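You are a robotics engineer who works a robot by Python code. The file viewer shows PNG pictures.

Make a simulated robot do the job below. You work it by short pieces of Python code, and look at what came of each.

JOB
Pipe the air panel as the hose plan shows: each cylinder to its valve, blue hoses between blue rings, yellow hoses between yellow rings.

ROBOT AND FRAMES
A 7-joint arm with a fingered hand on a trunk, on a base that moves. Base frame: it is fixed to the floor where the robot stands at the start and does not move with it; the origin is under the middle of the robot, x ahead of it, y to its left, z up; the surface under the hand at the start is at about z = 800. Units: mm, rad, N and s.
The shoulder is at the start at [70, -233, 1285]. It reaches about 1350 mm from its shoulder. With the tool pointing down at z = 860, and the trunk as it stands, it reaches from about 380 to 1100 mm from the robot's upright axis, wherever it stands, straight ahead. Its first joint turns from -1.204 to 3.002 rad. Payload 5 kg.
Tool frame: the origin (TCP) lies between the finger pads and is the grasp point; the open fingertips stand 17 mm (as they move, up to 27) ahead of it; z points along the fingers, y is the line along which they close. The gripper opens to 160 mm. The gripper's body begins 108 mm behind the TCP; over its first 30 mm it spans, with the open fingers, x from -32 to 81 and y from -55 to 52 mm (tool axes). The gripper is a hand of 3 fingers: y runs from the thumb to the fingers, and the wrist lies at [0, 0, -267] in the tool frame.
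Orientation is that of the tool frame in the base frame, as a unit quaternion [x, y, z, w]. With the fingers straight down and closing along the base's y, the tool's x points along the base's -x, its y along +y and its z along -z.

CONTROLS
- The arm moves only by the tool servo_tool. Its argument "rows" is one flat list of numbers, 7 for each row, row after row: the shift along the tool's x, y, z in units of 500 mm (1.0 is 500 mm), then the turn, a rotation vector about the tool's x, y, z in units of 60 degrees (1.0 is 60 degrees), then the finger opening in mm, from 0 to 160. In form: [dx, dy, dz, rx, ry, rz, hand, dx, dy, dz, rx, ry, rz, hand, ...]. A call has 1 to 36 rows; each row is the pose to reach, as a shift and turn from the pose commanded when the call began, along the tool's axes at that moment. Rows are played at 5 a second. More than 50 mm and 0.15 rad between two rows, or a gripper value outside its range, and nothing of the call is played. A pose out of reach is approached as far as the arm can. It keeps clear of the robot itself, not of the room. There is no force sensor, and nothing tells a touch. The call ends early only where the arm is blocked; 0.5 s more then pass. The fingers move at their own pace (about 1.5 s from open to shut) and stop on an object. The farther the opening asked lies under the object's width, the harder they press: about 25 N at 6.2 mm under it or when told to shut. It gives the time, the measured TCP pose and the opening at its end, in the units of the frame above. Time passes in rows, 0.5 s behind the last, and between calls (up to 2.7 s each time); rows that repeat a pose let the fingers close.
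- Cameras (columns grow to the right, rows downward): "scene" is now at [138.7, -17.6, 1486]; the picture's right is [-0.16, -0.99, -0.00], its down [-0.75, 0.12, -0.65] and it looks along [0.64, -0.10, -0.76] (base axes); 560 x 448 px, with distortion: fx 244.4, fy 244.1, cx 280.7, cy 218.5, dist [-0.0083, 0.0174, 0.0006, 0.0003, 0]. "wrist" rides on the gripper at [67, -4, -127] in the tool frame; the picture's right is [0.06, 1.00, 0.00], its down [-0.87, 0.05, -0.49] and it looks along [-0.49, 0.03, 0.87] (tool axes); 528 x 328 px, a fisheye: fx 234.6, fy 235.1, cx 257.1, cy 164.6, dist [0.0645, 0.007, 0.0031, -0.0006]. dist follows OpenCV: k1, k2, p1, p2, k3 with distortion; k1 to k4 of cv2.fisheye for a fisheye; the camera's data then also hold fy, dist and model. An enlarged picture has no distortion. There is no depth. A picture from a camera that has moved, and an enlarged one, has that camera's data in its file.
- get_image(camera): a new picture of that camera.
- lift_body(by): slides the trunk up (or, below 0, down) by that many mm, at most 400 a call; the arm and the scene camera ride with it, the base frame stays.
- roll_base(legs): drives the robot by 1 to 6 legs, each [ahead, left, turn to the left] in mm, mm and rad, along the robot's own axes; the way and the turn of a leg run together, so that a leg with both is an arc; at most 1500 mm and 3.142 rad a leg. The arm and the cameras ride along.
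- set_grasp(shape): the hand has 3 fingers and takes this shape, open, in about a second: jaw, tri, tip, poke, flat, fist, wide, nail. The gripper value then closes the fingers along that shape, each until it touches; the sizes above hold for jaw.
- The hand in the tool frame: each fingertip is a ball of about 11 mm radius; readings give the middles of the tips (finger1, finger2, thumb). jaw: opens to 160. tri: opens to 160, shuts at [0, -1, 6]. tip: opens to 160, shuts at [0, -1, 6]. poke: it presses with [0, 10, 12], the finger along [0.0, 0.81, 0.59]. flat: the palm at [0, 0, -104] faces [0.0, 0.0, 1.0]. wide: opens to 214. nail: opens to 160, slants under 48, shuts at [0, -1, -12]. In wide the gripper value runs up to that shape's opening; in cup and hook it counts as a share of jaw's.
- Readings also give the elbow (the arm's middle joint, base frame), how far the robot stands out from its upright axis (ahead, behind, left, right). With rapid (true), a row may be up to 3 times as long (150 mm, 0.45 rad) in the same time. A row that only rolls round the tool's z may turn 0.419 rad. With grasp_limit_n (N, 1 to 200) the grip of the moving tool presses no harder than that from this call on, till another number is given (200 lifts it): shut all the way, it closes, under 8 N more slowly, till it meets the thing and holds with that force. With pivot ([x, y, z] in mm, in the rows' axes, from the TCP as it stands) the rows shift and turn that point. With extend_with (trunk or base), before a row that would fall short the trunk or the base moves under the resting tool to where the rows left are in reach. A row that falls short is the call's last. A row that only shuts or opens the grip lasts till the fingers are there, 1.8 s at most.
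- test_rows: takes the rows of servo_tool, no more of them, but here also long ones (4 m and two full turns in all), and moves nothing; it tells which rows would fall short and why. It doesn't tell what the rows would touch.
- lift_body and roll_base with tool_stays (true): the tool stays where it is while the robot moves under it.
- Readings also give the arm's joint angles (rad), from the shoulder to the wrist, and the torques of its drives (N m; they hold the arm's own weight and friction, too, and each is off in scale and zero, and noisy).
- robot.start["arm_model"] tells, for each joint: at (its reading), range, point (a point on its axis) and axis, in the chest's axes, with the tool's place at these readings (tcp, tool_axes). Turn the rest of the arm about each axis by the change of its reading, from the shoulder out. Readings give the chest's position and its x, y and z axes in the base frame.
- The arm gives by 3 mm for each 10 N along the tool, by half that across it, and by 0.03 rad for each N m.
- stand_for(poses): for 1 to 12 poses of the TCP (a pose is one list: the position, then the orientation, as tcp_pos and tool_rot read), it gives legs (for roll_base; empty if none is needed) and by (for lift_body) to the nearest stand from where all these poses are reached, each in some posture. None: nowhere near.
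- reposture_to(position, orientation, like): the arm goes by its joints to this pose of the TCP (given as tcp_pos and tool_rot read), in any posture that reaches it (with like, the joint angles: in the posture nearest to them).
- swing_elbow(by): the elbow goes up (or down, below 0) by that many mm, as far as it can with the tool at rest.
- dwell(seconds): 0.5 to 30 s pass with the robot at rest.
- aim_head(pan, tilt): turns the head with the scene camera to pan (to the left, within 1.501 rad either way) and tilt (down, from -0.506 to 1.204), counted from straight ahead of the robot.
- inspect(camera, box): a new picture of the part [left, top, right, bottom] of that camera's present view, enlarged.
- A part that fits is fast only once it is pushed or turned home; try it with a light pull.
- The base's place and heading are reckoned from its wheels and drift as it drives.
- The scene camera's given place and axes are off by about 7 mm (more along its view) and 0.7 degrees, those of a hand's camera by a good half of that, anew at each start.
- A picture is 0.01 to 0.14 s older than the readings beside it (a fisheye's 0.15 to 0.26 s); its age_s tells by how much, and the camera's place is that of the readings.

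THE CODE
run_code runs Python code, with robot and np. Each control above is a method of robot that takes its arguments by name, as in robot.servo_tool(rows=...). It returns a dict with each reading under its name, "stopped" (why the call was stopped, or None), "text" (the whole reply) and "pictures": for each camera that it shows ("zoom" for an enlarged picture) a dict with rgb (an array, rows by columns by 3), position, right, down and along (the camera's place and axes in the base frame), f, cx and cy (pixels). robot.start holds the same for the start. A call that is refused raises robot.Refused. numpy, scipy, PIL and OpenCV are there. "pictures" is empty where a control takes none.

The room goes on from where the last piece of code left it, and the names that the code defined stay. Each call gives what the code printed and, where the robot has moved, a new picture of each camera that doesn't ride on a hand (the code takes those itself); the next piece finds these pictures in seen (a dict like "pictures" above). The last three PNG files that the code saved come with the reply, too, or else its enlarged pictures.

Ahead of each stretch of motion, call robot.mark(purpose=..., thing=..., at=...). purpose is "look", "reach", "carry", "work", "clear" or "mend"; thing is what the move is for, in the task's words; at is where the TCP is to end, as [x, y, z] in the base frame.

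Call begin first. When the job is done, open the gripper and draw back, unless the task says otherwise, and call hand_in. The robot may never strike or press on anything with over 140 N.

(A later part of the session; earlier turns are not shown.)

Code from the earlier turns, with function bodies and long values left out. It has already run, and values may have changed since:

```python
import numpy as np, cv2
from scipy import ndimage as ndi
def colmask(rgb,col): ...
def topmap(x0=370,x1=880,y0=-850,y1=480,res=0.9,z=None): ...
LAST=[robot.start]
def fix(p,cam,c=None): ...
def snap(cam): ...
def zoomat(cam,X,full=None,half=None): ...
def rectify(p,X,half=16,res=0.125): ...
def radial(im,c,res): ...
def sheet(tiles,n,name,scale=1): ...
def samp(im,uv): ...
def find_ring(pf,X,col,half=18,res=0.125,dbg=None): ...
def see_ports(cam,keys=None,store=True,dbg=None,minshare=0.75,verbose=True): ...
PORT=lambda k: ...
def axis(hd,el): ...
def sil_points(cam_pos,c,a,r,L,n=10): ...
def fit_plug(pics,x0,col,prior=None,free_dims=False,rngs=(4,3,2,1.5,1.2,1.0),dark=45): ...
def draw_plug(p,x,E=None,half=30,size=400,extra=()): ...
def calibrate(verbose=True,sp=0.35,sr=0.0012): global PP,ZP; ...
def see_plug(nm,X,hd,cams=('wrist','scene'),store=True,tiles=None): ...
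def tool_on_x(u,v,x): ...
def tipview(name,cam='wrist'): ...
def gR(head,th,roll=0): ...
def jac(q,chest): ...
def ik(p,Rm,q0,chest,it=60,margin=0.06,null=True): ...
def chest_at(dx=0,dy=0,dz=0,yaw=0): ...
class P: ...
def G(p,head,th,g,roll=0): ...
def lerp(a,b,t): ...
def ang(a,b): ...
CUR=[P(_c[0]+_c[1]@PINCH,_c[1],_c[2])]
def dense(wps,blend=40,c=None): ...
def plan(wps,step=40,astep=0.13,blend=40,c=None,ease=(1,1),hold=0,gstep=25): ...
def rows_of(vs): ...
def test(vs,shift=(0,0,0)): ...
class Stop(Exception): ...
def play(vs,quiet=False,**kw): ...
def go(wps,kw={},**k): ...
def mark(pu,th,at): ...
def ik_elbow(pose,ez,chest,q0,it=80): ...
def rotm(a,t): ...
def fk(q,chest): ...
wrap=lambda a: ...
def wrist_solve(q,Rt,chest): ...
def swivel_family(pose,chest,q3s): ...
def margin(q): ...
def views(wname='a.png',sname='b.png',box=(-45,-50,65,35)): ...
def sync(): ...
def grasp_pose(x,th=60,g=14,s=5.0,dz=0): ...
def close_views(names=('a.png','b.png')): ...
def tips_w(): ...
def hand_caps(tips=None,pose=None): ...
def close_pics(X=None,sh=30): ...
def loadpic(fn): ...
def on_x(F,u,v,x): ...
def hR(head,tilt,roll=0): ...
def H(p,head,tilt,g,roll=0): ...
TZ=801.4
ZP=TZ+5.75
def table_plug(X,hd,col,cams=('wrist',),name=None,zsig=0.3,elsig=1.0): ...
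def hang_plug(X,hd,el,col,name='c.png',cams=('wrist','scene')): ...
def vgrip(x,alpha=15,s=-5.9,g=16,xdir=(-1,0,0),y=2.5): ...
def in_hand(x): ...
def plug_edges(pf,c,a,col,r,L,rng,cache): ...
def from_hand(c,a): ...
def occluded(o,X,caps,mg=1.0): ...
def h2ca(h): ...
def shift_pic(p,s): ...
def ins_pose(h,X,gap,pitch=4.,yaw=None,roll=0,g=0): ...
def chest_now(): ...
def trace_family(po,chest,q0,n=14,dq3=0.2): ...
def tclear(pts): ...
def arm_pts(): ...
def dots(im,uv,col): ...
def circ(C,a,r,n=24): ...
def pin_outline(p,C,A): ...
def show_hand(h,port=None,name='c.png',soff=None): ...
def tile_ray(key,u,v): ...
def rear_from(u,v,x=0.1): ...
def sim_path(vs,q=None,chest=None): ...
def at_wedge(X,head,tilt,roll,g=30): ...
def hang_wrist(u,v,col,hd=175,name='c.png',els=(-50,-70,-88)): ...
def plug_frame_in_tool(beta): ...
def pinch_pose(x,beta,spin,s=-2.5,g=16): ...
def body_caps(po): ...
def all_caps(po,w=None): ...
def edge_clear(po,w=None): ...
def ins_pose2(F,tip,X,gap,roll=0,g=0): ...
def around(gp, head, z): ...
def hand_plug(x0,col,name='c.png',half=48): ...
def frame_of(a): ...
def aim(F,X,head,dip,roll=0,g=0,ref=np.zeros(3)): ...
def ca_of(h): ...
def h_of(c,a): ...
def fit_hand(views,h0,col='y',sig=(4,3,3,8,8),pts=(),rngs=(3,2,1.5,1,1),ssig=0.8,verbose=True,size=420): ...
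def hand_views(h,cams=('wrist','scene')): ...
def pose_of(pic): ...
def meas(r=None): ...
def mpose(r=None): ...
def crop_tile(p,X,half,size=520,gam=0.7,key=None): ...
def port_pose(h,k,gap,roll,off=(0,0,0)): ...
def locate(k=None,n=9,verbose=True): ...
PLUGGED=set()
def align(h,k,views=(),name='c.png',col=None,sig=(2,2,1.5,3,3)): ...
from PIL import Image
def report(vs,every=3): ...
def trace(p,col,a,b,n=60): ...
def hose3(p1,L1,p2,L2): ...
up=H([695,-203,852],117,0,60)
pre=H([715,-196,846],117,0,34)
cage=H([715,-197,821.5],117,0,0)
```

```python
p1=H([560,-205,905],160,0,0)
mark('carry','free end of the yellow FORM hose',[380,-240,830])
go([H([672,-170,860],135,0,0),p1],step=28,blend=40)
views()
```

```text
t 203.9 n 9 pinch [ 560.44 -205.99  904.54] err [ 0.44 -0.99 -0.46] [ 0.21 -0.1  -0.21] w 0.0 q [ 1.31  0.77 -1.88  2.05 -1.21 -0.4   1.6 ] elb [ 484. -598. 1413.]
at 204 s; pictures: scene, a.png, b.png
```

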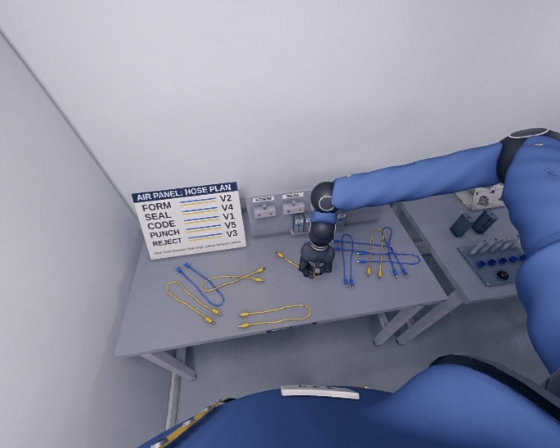

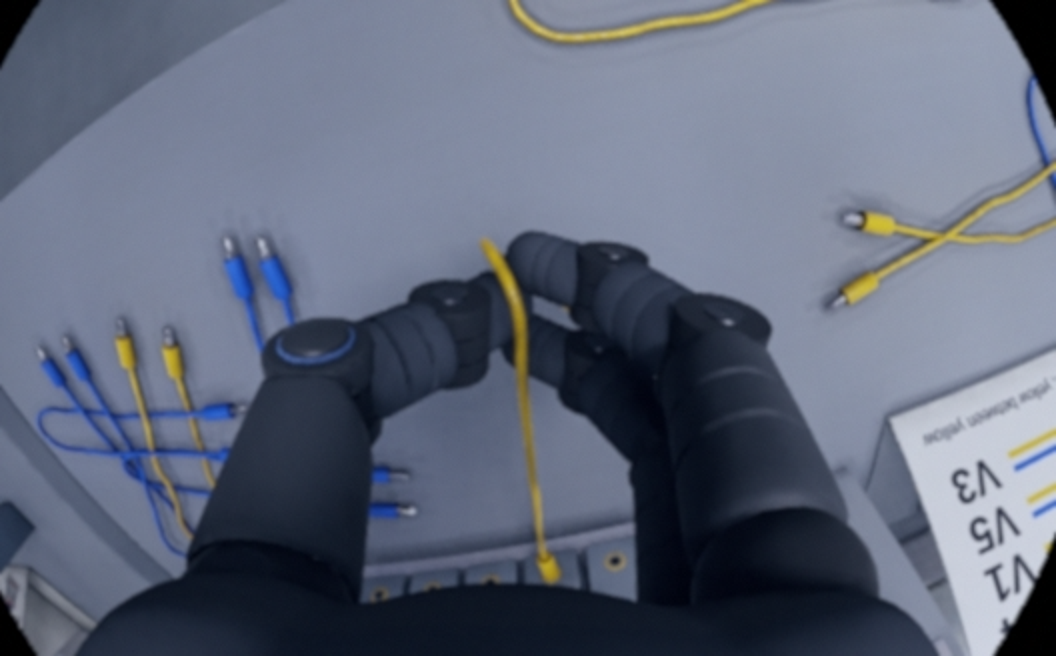

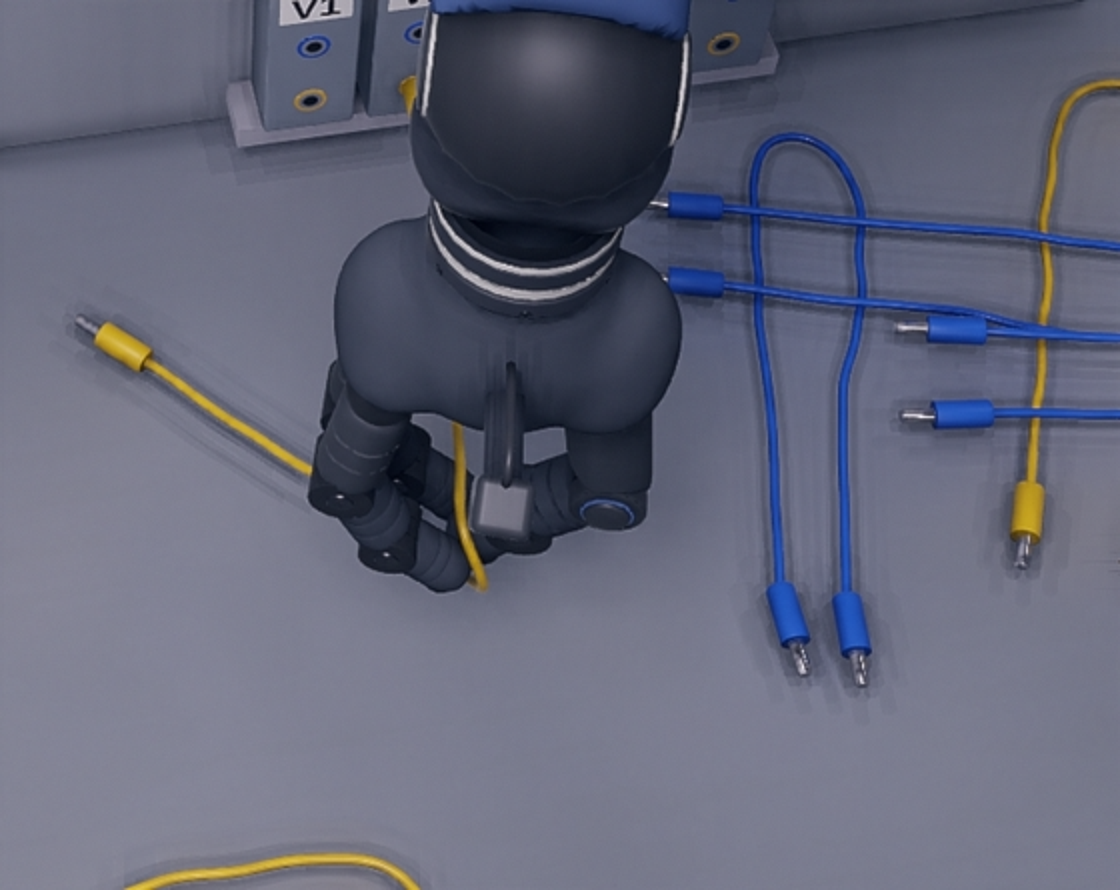

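```python
rel=H([385,-250,835],176,14,0)
mark('carry','free end of the yellow FORM hose',rel)
go([H([465,-250,918],172,4,0),H([385,-250,890],176,10,0),rel],step=32,blend=40)
views('a.png',None)
gp0=pinch_pose(np.array([381,-250,690,178,-88.]),35,-15,s=-5,g=17)
pre=gp0.mv([-45,0,85],g=44)
mark('reach','hanging plug of the yellow FORM hose',gp0)
play([rel.mv([0,0,0],g=44)]+plan([pre],c=rel.mv([0,0,0],g=44),hold=2))
Wf=snap('wrist'); Image.fromarray(Wf['rgb']).resize((1056,656),Image.BICUBIC).save('b.png')
```

```text
t 206.4 n 10 pinch [ 385.18 -250.07  833.81] err [ 0.18 -0.07 -1.19] [-0.02  0.28  0.06] w 0.0 q [ 1.16  0.86 -1.97  2.12 -1.15 -0.35  1.27] elb [ 424. -634. 1368.] 
t 210.3 n 12 pinch [ 339.47 -252.37  787.66] err [-0.03  0.07 -0.68] [-0.03  0.36  0.08] w 43.1 q [ 0.51  1.07 -2.04  2.22  0.81 -0.88 -0.22] elb [ 199. -710. 1267.]
at 210 s; pictures: scene, a.png, b.png
```

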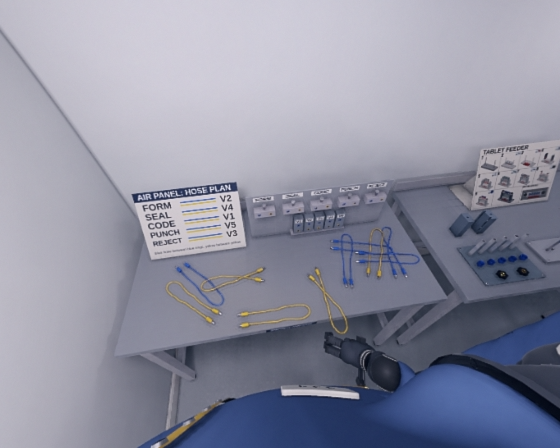

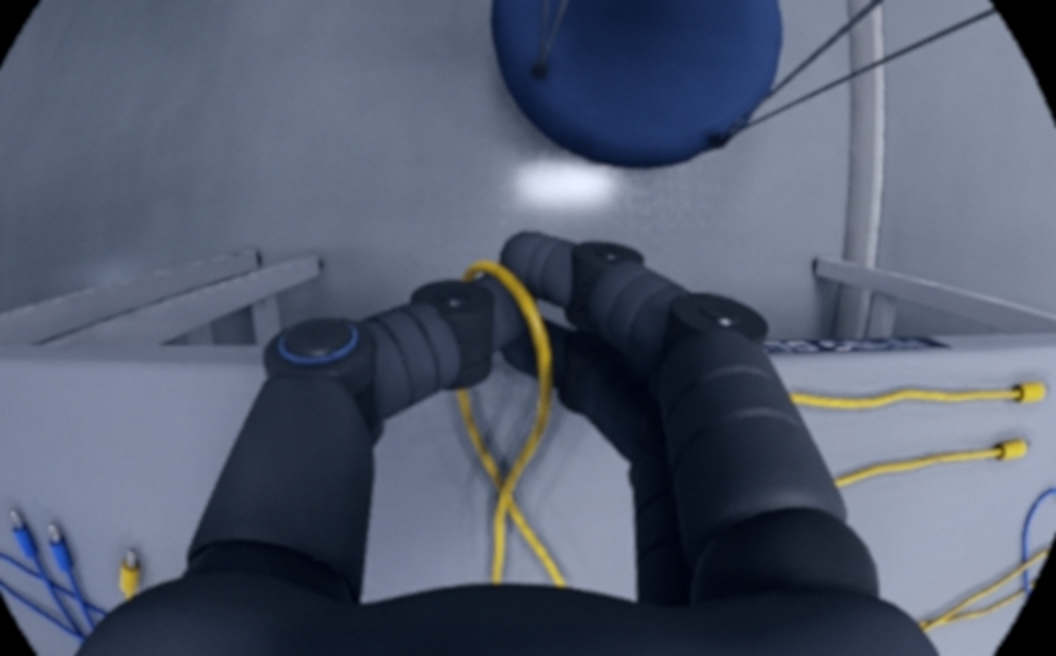

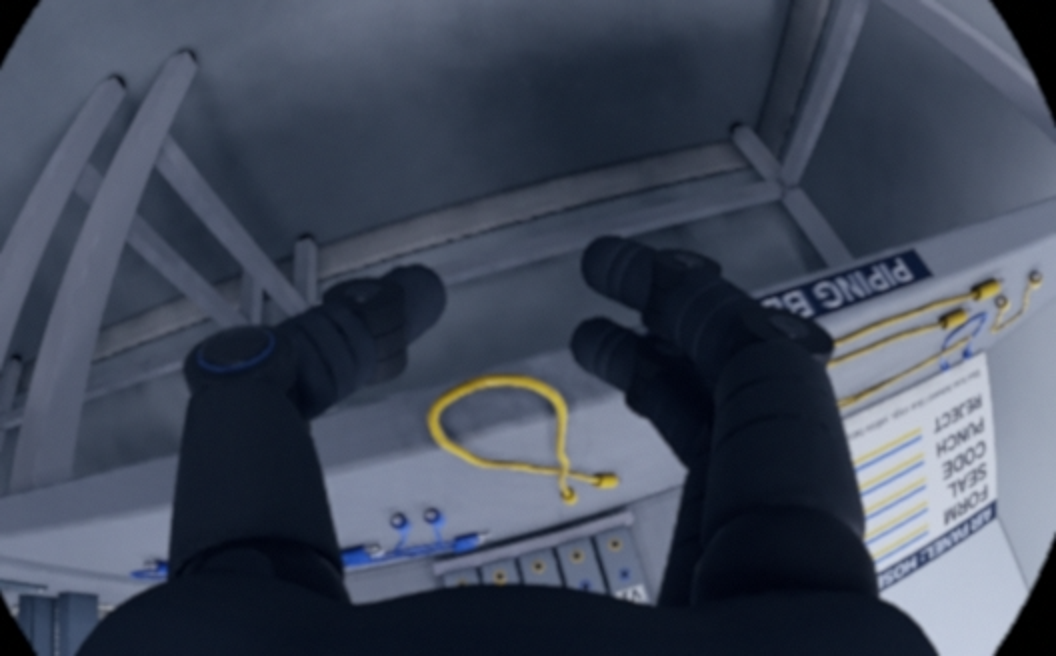

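```python
PLUGGED.discard('V2y')
Image.fromarray(topmap(x0=330,z=801.5)).save('a.png')
z=zoomat('scene',[700,-250,830],half=44); Image.fromarray(z['rgb']).resize((1120,890),Image.BICUBIC).save('b.png')
```

```text
at 210 s; pictures: a.png, b.png
```

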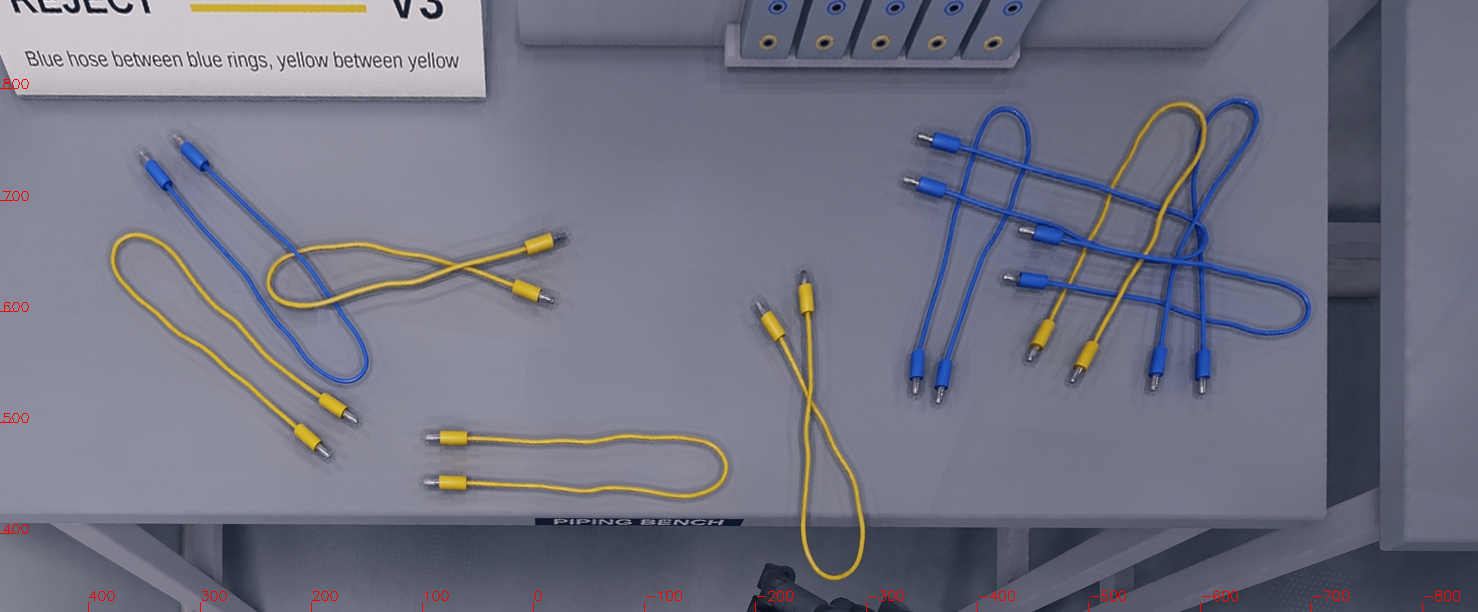

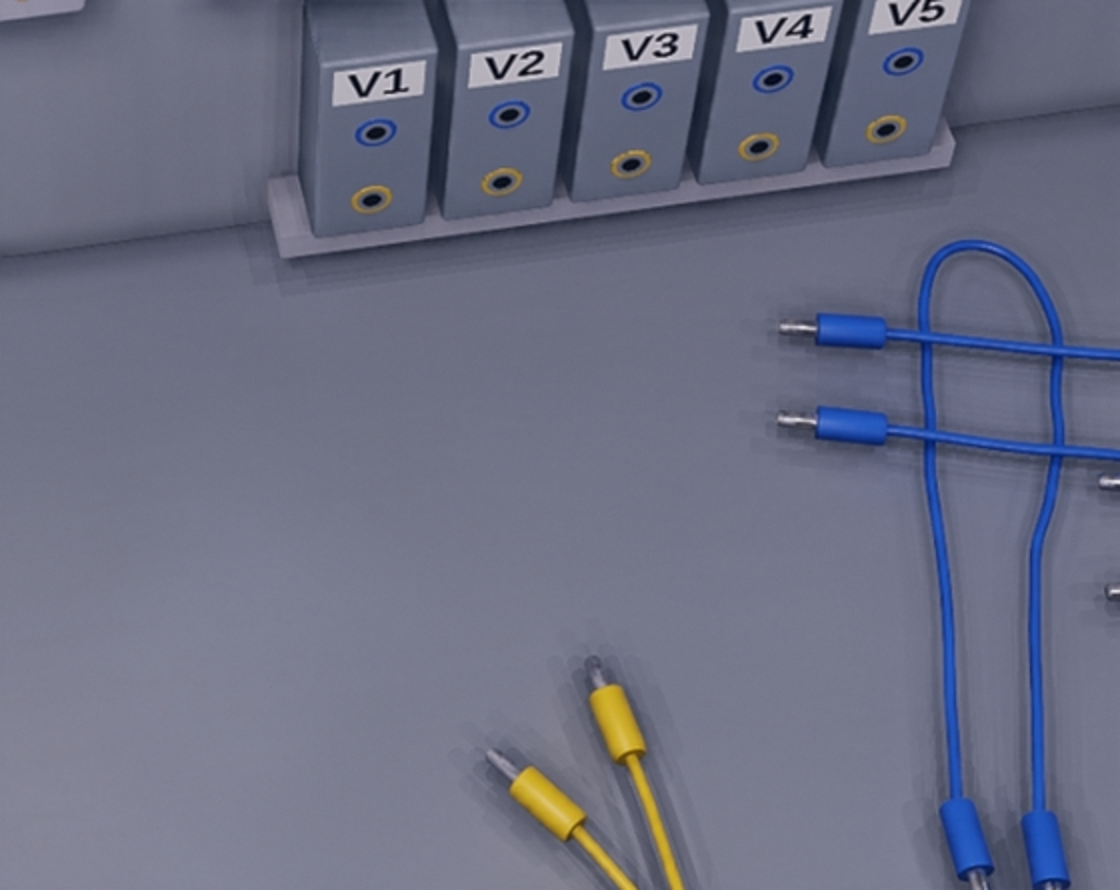

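```python
xR=table_plug([612,-246,ZP],4,'y',cams=('scene',),name='a.png')
c=CUR[0]
up=H([350,-250,880],180,-15,44)
hov=H([xR[0],xR[1],TZ+45],xR[3]+180,0,21); pk=hov.mv([0,0,-45.5])
for name,W in[('ccw',[H([685,-225,930],215,0,0),H([600,-160,935],265,0,0),H([470,-190,870],305,0,0),H([360,-210,800],330,0,0)]),
              ('cw',[H([685,-260,930],165,0,0),H([600,-330,935],130,0,0),H([470,-370,870],110,0,0),H([362,-385,800],95,0,0)])]:
    vs=plan([up,hov,pk,pk.mv([0,0,30])]+W,blend=30); print(name); report(vs,5)
```

```text
plug [ 607.34 -243.9   807.47    4.68   -1.6 ] [52] 0.43
ccw
0 [ 341. -252.  799.] [ 0.55  1.09 -2.04  2.25  0.73 -0.92 -0.18] m 0.26 clr 256 elb [ 204. -720. 1281.]
5 [ 430. -248.  870.] [ 1.04  0.95 -1.84  2.28 -1.11 -0.85  1.16] m 0.23 clr 281 elb [ 372. -672. 1348.]
10 [ 607. -244.  823.] [ 1.14  0.78 -1.77  1.82 -1.14 -0.41  0.89] m 0.33 clr 238 elb [ 452. -605. 1353.]
15 [ 679. -224.  926.] [ 1.35  0.72 -1.82  1.8  -1.23 -0.24  0.44] m 0.24 clr 341 elb [ 500. -581. 1433.]
20 [ 623. -177.  934.] [ 1.38  0.68 -1.88  1.93 -1.22 -0.28 -0.02] m 0.24 clr 348 elb [ 516. -563. 1440.]
25 [ 526. -177.  898.] [ 1.32  0.71 -1.94  2.08 -1.19 -0.42 -0.55] m 0.28 clr 313 elb [ 500. -575. 1412.]
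30 [ 390. -205.  819.] [ 1.14  0.77 -2.04  2.18 -1.06 -0.68 -1.19] m 0.33 clr 234 elb [ 447. -604. 1342.]
32 [ 360. -210.  800.] [ 1.09  0.78 -2.07  2.19 -1.02 -0.74 -1.34] m 0.33 clr 220 elb [ 434. -609. 1327.]
every row is in reach
cw
0 [ 341. -252.  799.] [ 0.55  1.09 -2.04  2.25  0.72 -0.92 -0.18] m 0.26 clr 256 elb [ 204. -720. 1281.]
5 [ 431. -248.  869.] [ 1.04  0.95 -1.84  2.28 -1.11 -0.85  1.15] m 0.24 clr 281 elb [ 372. -672. 1349.]
10 [ 607. -244.  822.] [ 1.14  0.78 -1.78  1.81 -1.14 -0.41  0.89] m 0.33 clr 237 elb [ 452. -605. 1353.]
15 [ 667. -275.  931.] [ 1.31  0.82 -1.75  1.83 -1.26 -0.26  1.38] m 0.21 clr 345 elb [ 461. -623. 1424.]
20 [ 555. -344.  913.] [ 1.19  1.03 -1.71  2.03 -1.23 -0.38  1.94] m 0.23 clr 327 elb [ 364. -699. 1412.]
25 [ 392. -381.  820.] [ 0.88  1.19 -1.71  2.14 -0.99 -0.61  2.2 ] m 0.37 clr 235 elb [ 254. -743. 1376.]
27 [ 362. -385.  800.] [ 0.82  1.2  -1.73  2.15 -0.91 -0.65  2.22] m 0.37 clr 220 elb [ 238. -747. 1371.]
every row is in reach
at 210 s; pictures: scene, a.png
```

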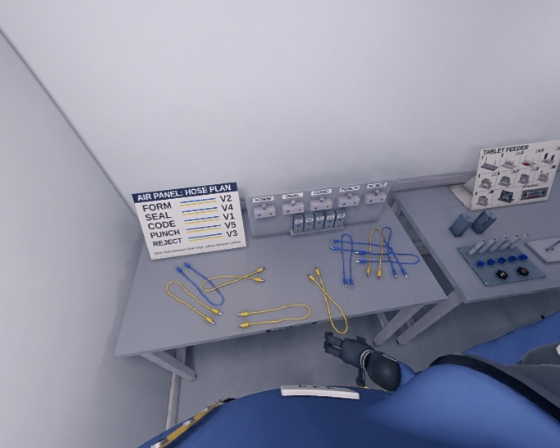

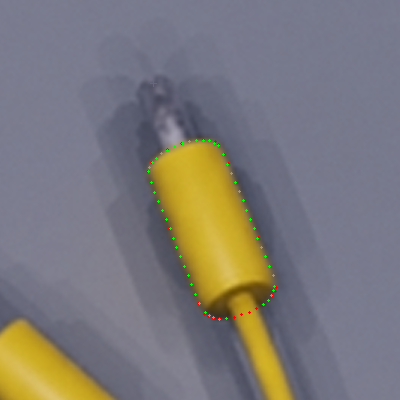

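```python
def nail_pose(x,flip=False,dz=0,g=20,s=0):
    hd=x[3]+(180 if flip else 0); Rm=hR(hd,0); a=axis(x[3],0)
    return P(np.array([x[0],x[1],TZ-0.5+dz])+Rm[:,1]*1+a*s,Rm,g)
def set_shape(s):
    LAST[0]=robot.set_grasp(shape=s); CUR[0]=P(CUR[0].p,CUR[0].R,160)
hov=nail_pose(xR,dz=45,s=2)
mark('reach','plug of the yellow FORM hose',nail_pose(xR,s=2))
go([H([335,-252,845],182,-25,44),H([380,-250,885],200,-5,60)],blend=25,ease=(1,1))
set_shape('nail')
vs=plan([H([490,-248,885],280,0,40),hov],astep=0.145,hold=1); print(test(vs))
play(vs,grasp_limit_n=18)
print(LAST[0]['fingertips'])
xw=table_plug(xR[:3],xR[3],'y',name='c.png'); views()
```

```text
t 213.1 n 9 pinch [ 378.61 -249.34  885.96] err [-1.39  0.66  0.96] [ 0.16 -0.07 -0.34] w 59.1 q [ 1.12  0.96 -1.94  2.36 -1.12 -0.78  0.92] elb [ 378. -672. 1372.] 
every row is in reach
t 218.8 n 23 pinch [ 609.28 -245.26  845.48] err [-0.13 -0.53 -0.42] [-0.1   0.14  0.18] w 19.9 q [ 1.37  0.74 -2.06  1.88 -1.01 -0.33 -2.14] elb [ 493. -587. 1433.] 
[[15.1, 21.3, -12.1], [-15.1, 19.8, -11.3], [0.3, -22.0, -13.5]]
plug [ 608.79 -244.08  807.88    5.31    5.73] [41] 1.13
at 219 s; pictures: scene, c.png, a.png, b.png
```

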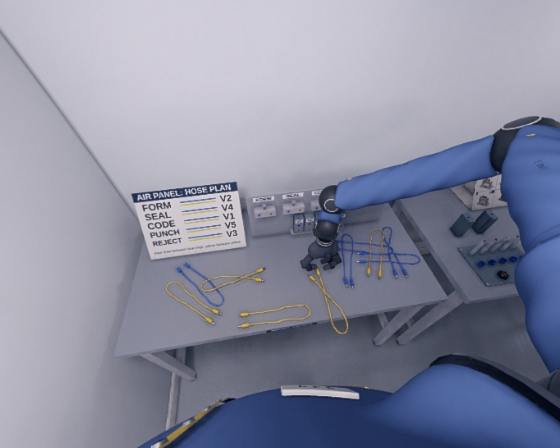

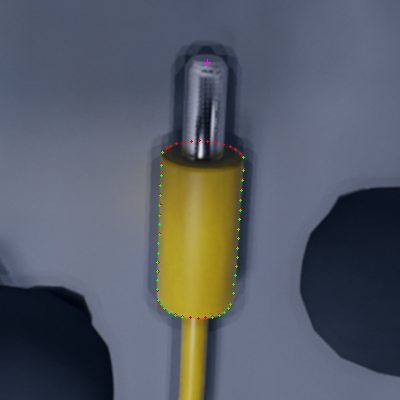

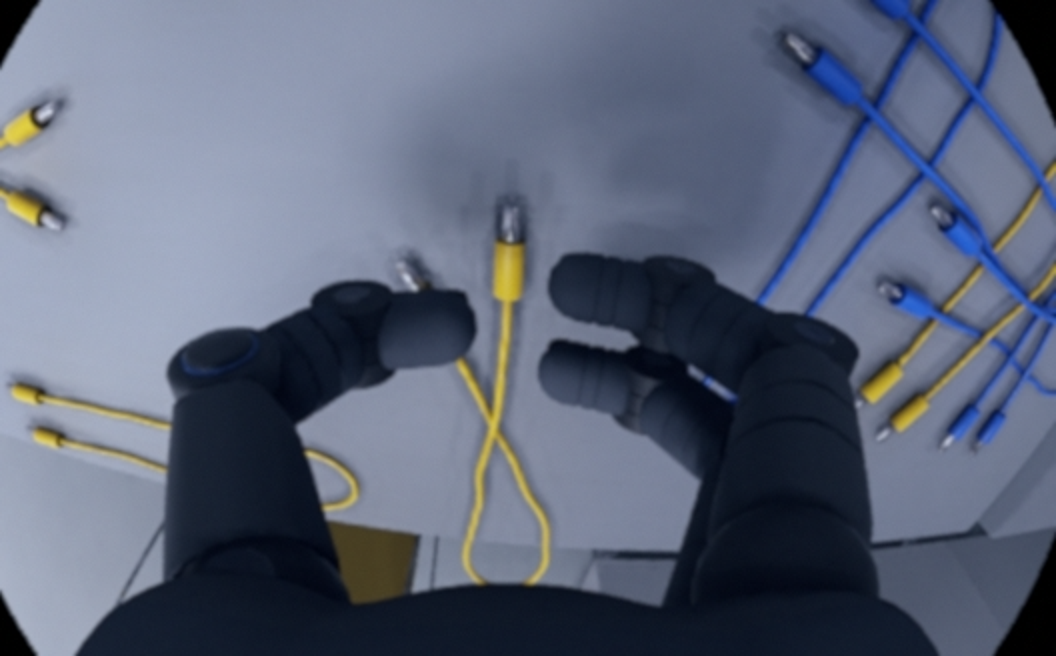

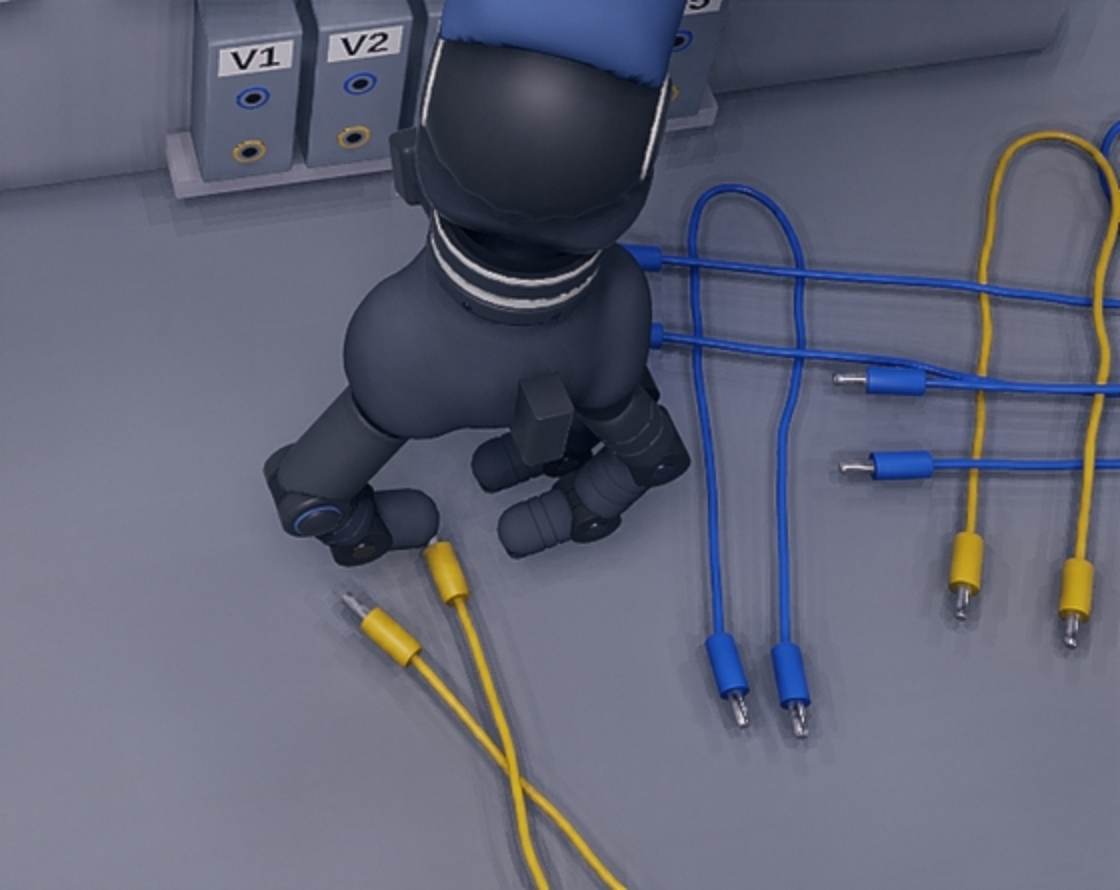

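```python
def nail_pick(pk):
    c=CUR[0]
    play(plan([pk.mv([0,0,10]),pk],step=16,blend=3,ease=(0,1)),quiet=True)
    play([pk.mv([0,0,0],g=0)],grasp_limit_n=5)
    up=[pk.mv([0,0,d],g=0) for d in(6,14,22,32)]
    return up
pk=nail_pose(np.r_[608,-244,807,5,0],s=1)
up=nail_pick(pk)
mark('carry','plug of the yellow FORM hose',[360,-305,800])
play(up+plan([H([680,-250,935],350,0,0)],c=up[-1],ease=(0,1),step=32))
views()
```

```text
t 221.3 n 1 pinch [ 608.05 -244.95  801.61] err [-1.04 -0.04  0.71] [ 0.02  0.19 -0.26] w 5.4 q [ 1.31  0.72 -2.07  1.81 -0.95 -0.34 -2.19] elb [ 496. -579. 1404.] 
t 223.7 n 10 pinch [ 679.19 -251.18  934.7 ] err [-0.81 -1.18 -0.3 ] [ 0.1  -0.09  0.12] w 4.0 q [ 1.47  0.75 -1.96  1.85 -1.14 -0.2  -1.9 ] elb [ 497. -592. 1479.]
at 224 s; pictures: scene, a.png, b.png
```

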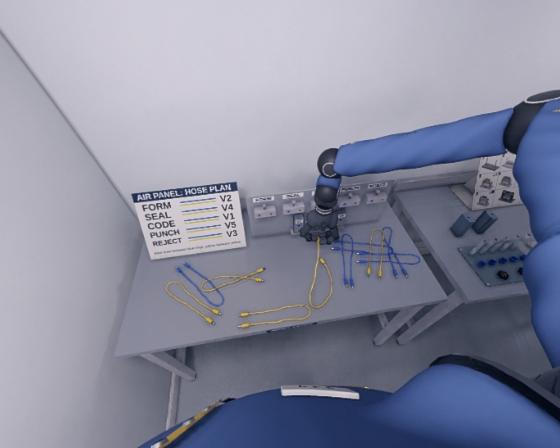

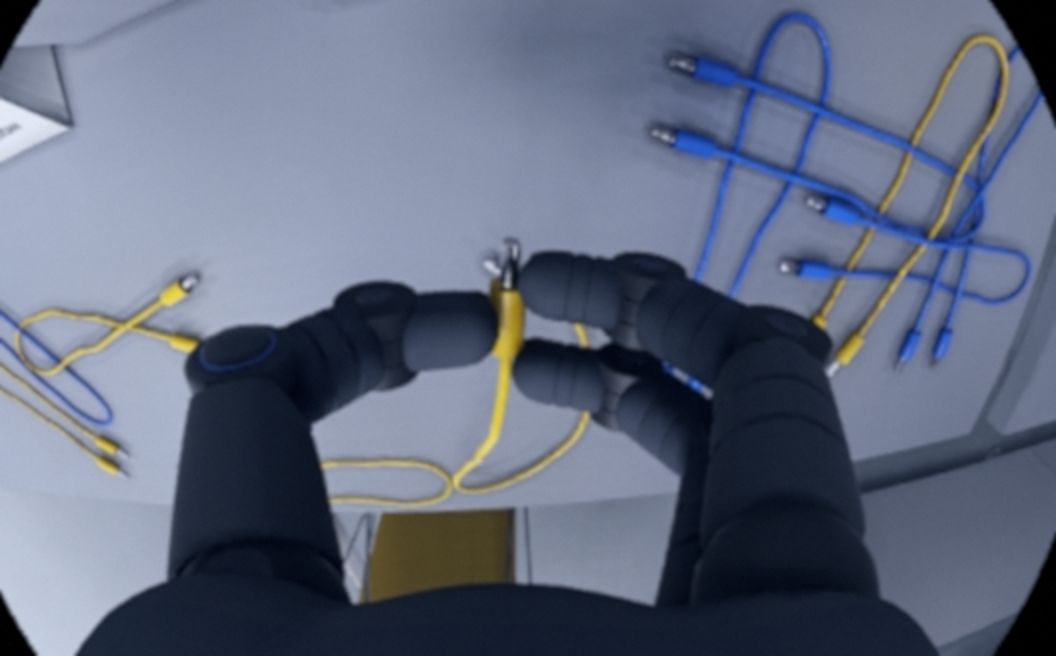

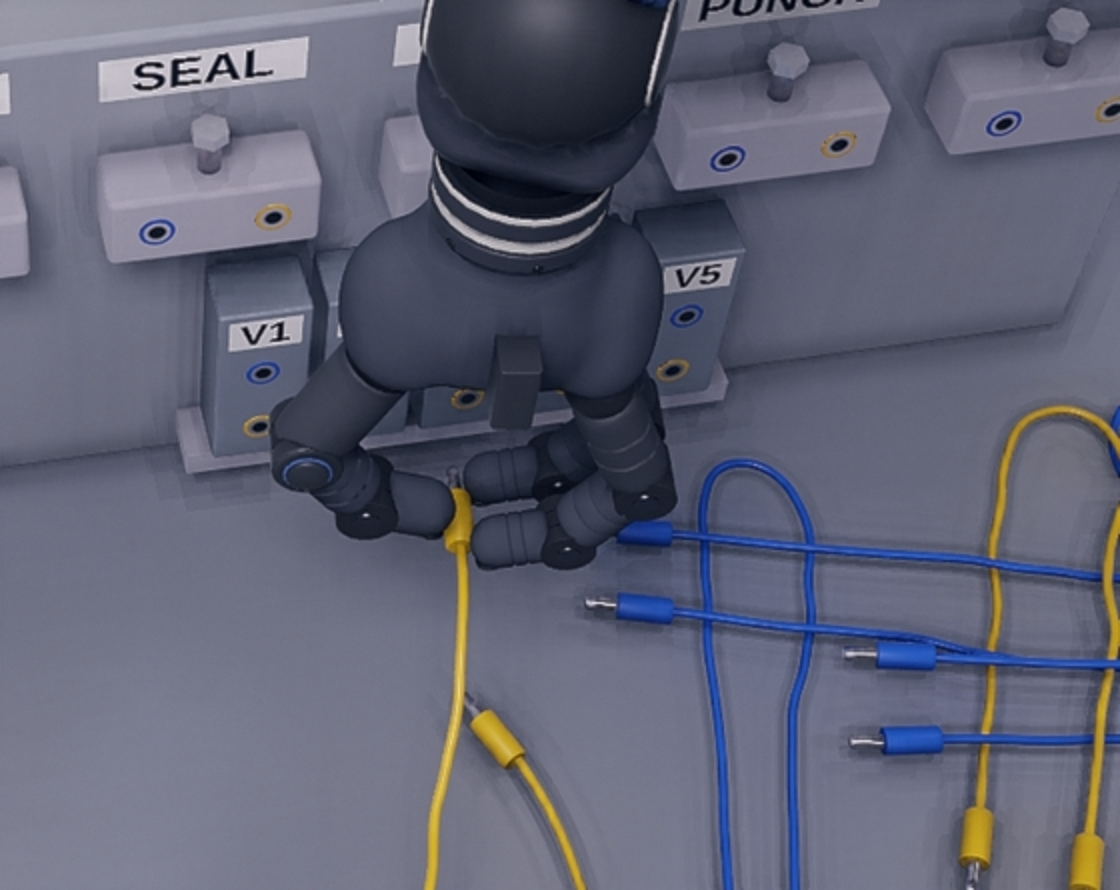

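```python
for x in([377,-300,749,180,-68],[370,-300,760,180,-55],[380,-300,735,180,-78],[381,-300,715,180,-85],[385,-300,700,180,-88]):
    print(x,[round(edge_clear(pinch_pose(np.array(x,float),35,sp,s=-5,g=17)),1) for sp in(0,-15,-30,-45,-60)],[round(edge_clear(pinch_pose(np.array(x,float),45,sp,s=-5,g=17)),1) for sp in(0,-15,-30,-45,-60)])
```

```text
[377, -300, 749, 180, -68] [np.float64(-11.5), np.float64(-9.2), np.float64(-2.0), np.float64(2.1), np.float64(-14.0)] [np.float64(-10.0), np.float64(-4.3), np.float64(2.2), np.float64(7.9), np.float64(-8.7)]
[370, -300, 760, 180, -55] [np.float64(-11.5), np.float64(-8.6), np.float64(-2.3), np.float64(1.1), np.float64(-13.7)] [np.float64(-10.3), np.float64(-5.4), np.float64(0.4), np.float64(6.6), np.float64(-6.4)]
[380, -300, 735, 180, -78] [np.float64(-11.5), np.float64(-5.9), np.float64(1.6), np.float64(6.0), np.float64(-11.6)] [np.float64(-6.0), np.float64(-0.0), np.float64(6.3), np.float64(10.0), np.float64(-6.9)]
[381, -300, 715, 180, -85] [np.float64(-2.2), np.float64(1.0), np.float64(7.3), np.float64(11.2), np.float64(-3.2)] [np.float64(-0.8), np.float64(4.9), np.float64(11.7), np.float64(18.9), np.float64(5.7)]
[385, -300, 700, 180, -88] [np.float64(1.7), np.float64(10.8), np.float64(15.1), np.float64(17.2), np.float64(5.7)] [np.float64(8.2), np.float64(11.3), np.float64(16.1), np.float64(22.2), np.float64(15.2)]
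at 224 s; pictures: none, as the robot has not moved
```

```python
rel=H([322,-300,748],180,-25,0)
vs=plan([H([610,-305,925],290,0,0),H([490,-320,880],225,0,0),H([370,-305,825],188,-8,0),rel],blend=60,step=36,astep=0.145)
report(vs,6)
mark('carry','plug of the yellow FORM hose',rel)
play(vs)
def look(X=None,half=50,name='a.png',s=1.5):
    z=zoomat('scene',mpose().p if X is None else X,half=half); Image.fromarray(z['rgb']).resize((int(560*s),int(448*s)),Image.BICUBIC).save(name)
look([500,-280,800],60)
```

```text
0 [ 676. -253.  934.] [ 1.46  0.76 -1.96  1.84 -1.14 -0.2  -1.86] m 0.32 clr 349 elb [ 499. -596. 1474.]
6 [ 620. -297.  926.] [ 1.4   0.88 -1.91  1.94 -1.16 -0.27 -1.05] m 0.31 clr 341 elb [ 447. -647. 1457.]
12 [ 535. -314.  897.] [ 1.28  0.98 -1.88  2.07 -1.15 -0.4  -0.18] m 0.32 clr 312 elb [ 397. -682. 1427.]
18 [ 410. -310.  844.] [ 1.04  1.09 -1.88  2.23 -0.95 -0.72  0.58] m 0.28 clr 258 elb [ 316. -717. 1377.]
23 [ 322. -300.  748.] [ 0.57  1.08 -2.07  2.17  0.63 -1.03 -0.31] m 0.34 clr 228 elb [ 215. -715. 1278.]
every row is in reach
t 232.7 n 24 pinch [ 320.18 -299.03  748.1 ] err [-1.82  0.97  0.1 ] [-0.09  0.24 -0.14] w 3.3 q [ 0.49  1.09 -1.98  2.18  0.63 -1.04 -0.36] elb [ 194. -716. 1272.]
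at 233 s; pictures: scene, a.png
```

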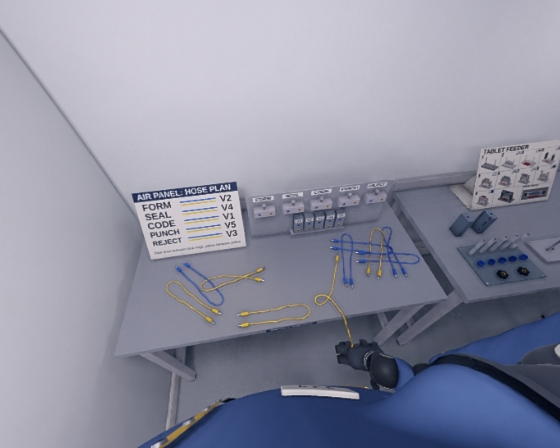

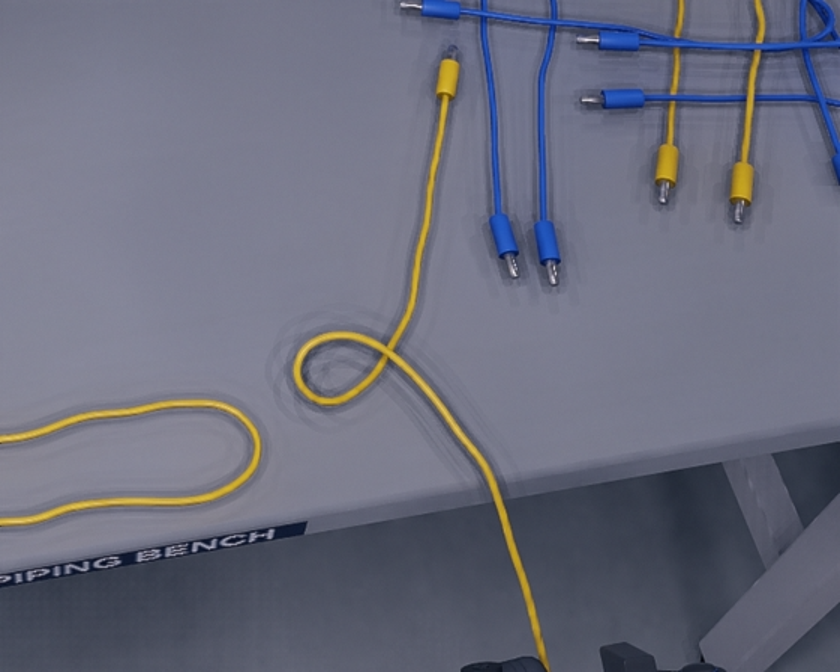

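```python
mark('clear','plug of the yellow FORM hose',CUR[0])
set_shape('jaw')
def wview(name='a.png',s=1.6):
    Wf=snap('wrist'); Image.fromarray(Wf['rgb']).resize((int(528*s),int(328*s)),Image.BICUBIC).save(name); return Wf
wview('a.png'); look([500,-280,800],60,'b.png')
```

```text
at 234 s; pictures: scene, a.png, b.png
```

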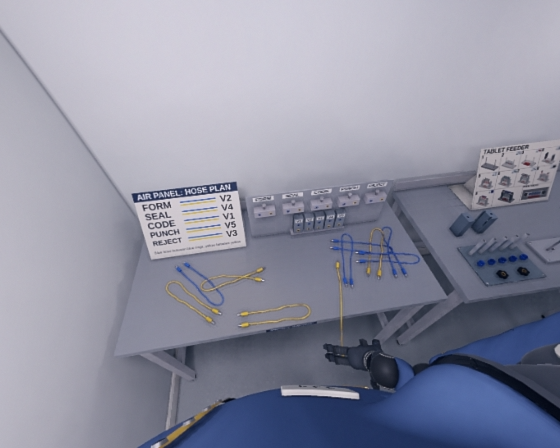

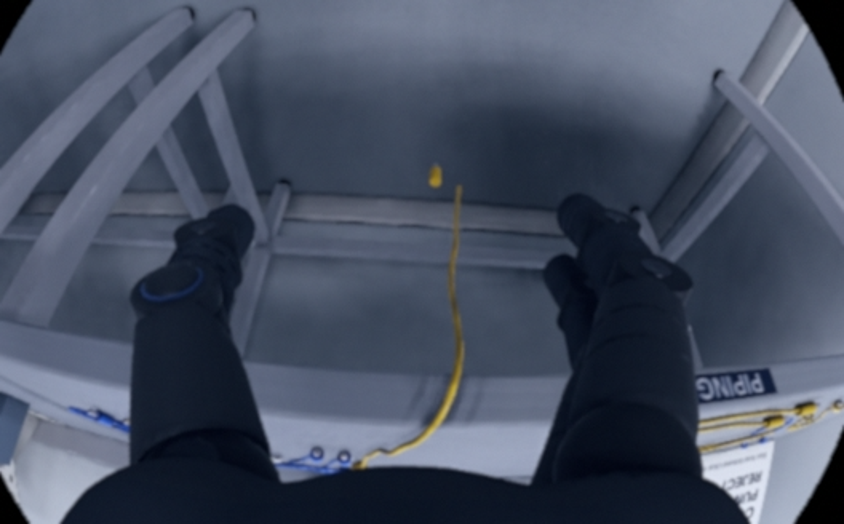

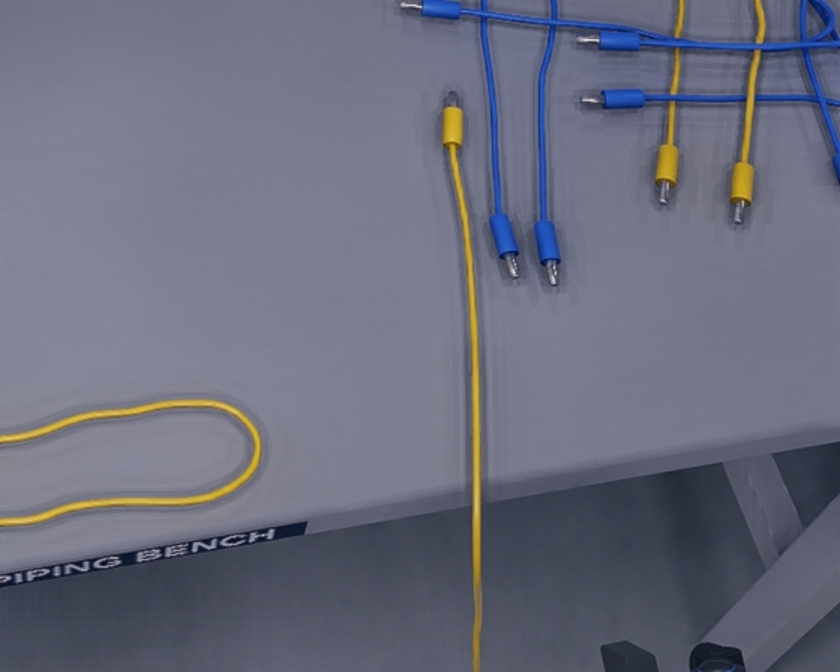

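```python
wview('a.png'); look([500,-280,800],60,'b.png')
```

```text
at 238 s; pictures: a.png, b.png
```

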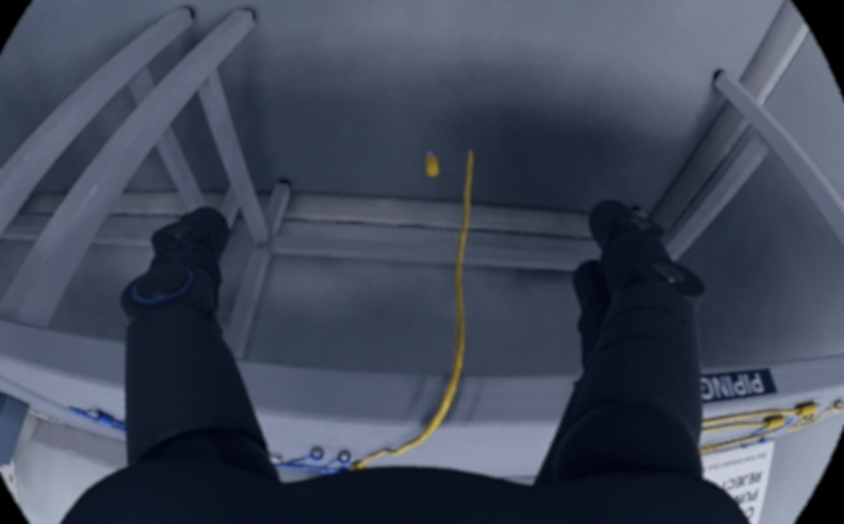

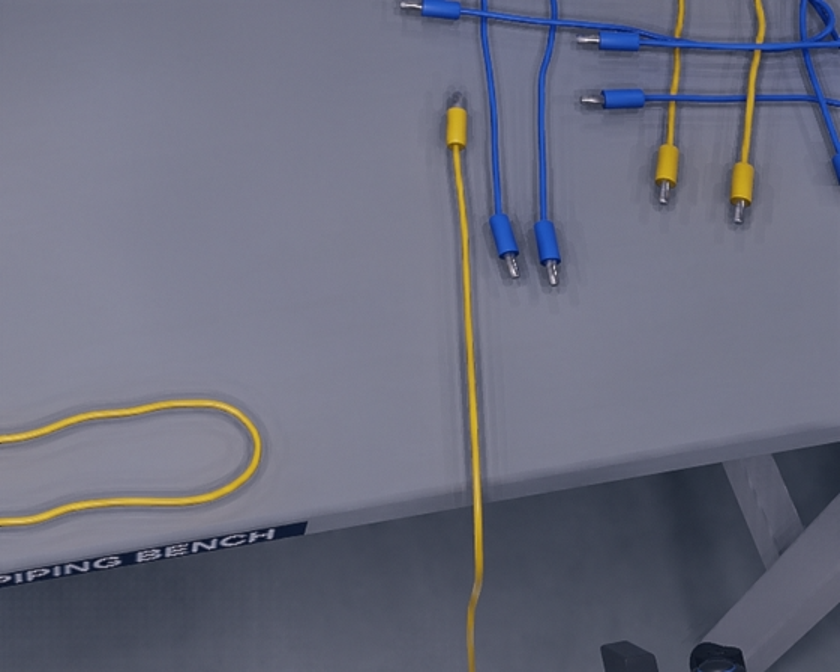

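```python
for spin in(-15,-30,-45):
    gp=pinch_pose(np.array([390,-290,524,180,-89.]),35,spin,s=-5,g=17)
    vs=plan([gp.mv([-45,0,70],g=60),gp],blend=20); print(spin); report(vs,20)
print(LAST[0]['text'])
```

```text
-15
0 [ 325. -299.  734.] [ 0.49  1.08 -1.97  2.14  0.59 -0.98 -0.29] m 0.37 clr 218 elb [ 193. -716. 1269.]
7 [ 393. -292.  537.] [ 0.4   0.85 -1.92  1.59  0.55 -0.57  0.15] m 0.65 clr 116 elb [ 211. -635. 1165.]
every row is in reach
-30
0 [ 325. -299.  734.] [ 0.5   1.09 -1.98  2.14  0.56 -0.97 -0.29] m 0.37 clr 218 elb [ 193. -718. 1273.]
7 [ 394. -292.  537.] [ 0.46  0.88 -1.96  1.57  0.46 -0.39  0.03] m 0.61 clr 100 elb [ 224. -648. 1185.]
every row is in reach
-45
0 [ 325. -299.  734.] [ 0.51  1.1  -1.98  2.14  0.53 -0.95 -0.29] m 0.37 clr 217 elb [ 194. -720. 1277.]
7 [ 394. -291.  537.] [ 0.52  0.9  -1.98  1.54  0.34 -0.22 -0.11] m 0.58 clr 75 elb [ 240. -656. 1202.]
every row is in reach
t: 233.9
tcp_pos: [319.8, -300.9, 748.1]
tool_rot: [0.001, 0.976, -0.002, 0.217]
gripper_width: 158.3
shape: jaw
fingertips: [[15.3, 84.4, 8.0], [-14.9, 84.1, 7.7], [0.0, -89.8, 6.3]]
joint angles: [0.49, 1.087, -1.983, 2.18, 0.637, -1.035, -0.368]
joint torques: [6.63, 19.49, 6.74, 12.4, 0.43, 0.43, -0.31]
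elbow: [194.4, -715.7, 1271.5]
trunk travel left (down, up): [-925.0, 15.0]
robot x, y, heading: [-2.1, -0.1, 0.003]
stands out: [351.0, 280.0, 280.0, 812.0]
chest position: [2.6, -7.1, 1534.8]
chest axes: [[1.0, 0.0, -0.0016], [0.0, 1.0, 0.005], [0.0016, -0.005, 1.0]]
head pan, tilt: [-0.155, 0.857]
at 241 s; pictures: scene
```

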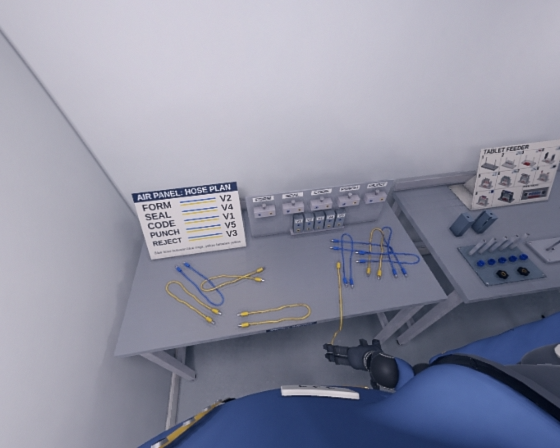

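```python
gp=pinch_pose(np.array([390,-290,524,180,-89.]),35,-15,s=-5,g=17)
pre=gp.mv([-55,0,70],g=70)
mark('reach','hanging plug of the yellow FORM hose',gp)
go([pre],hold=2)
def blob_px(Wf,col,near=None,r=70):
    m=colmask(Wf['rgb'],col); m=ndi.gaussian_filter(m,1.0); th=0.5*(np.median(m)+np.percentile(m,99.9))
    d=ndi.distance_transform_edt(m>th); yy,xx=np.mgrid[:m.shape[0],:m.shape[1]]
    if near is not None: d=d*((xx-near[0])**2+(yy-near[1])**2<r*r)
    d=ndi.gaussian_filter(d,2); v,u=np.unravel_index(d.argmax(),d.shape); return u,v
ims=[]
for i in range(4):
    Wf=snap('wrist'); print(blob_px(Wf,'y',(257,160))); ims.append(Wf['rgb'][60:300,150:390])
    if i<3: LAST[0]=robot.dwell(seconds=0.7)
sheet(ims,4,'a.png',1.3)
```

```text
t 242.7 n 8 pinch [ 336.96 -291.46  607.69] err [-1.31  0.96  0.29] [-0.16  0.13 -0.03] w 76.9 q [ 0.36  0.95 -1.94  1.8   0.7  -0.65 -0.  ] elb [ 180. -668. 1197.] 
(np.int64(287), np.int64(109))
(np.int64(233), np.int64(139))
(np.int64(244), np.int64(131))
(np.int64(248), np.int64(126))
at 245 s; pictures: scene, a.png
```

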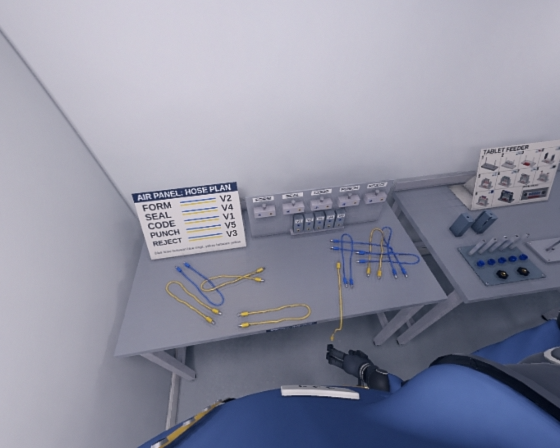

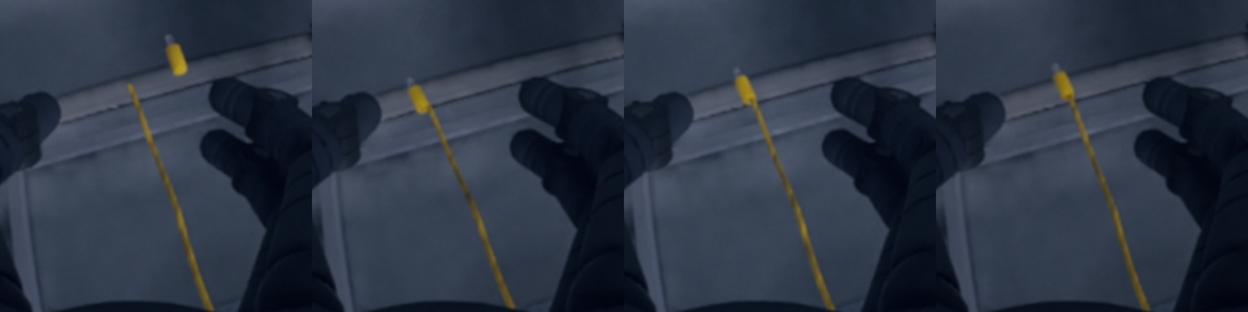

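```python
Wf=snap('wrist'); u,v=blob_px(Wf,'y',(250,128),40); print(u,v)
xh,z=hang_wrist(u,v,'y',name='a.png')
```

```text
249 127
plug [ 412.15 -288.71  523.66  115.33  -96.11] [ 0.05 -0.1  -0.99] [53] 0.82 sd [0.66 0.03 0.51 6.35 0.28]
at 245 s; pictures: a.png
```

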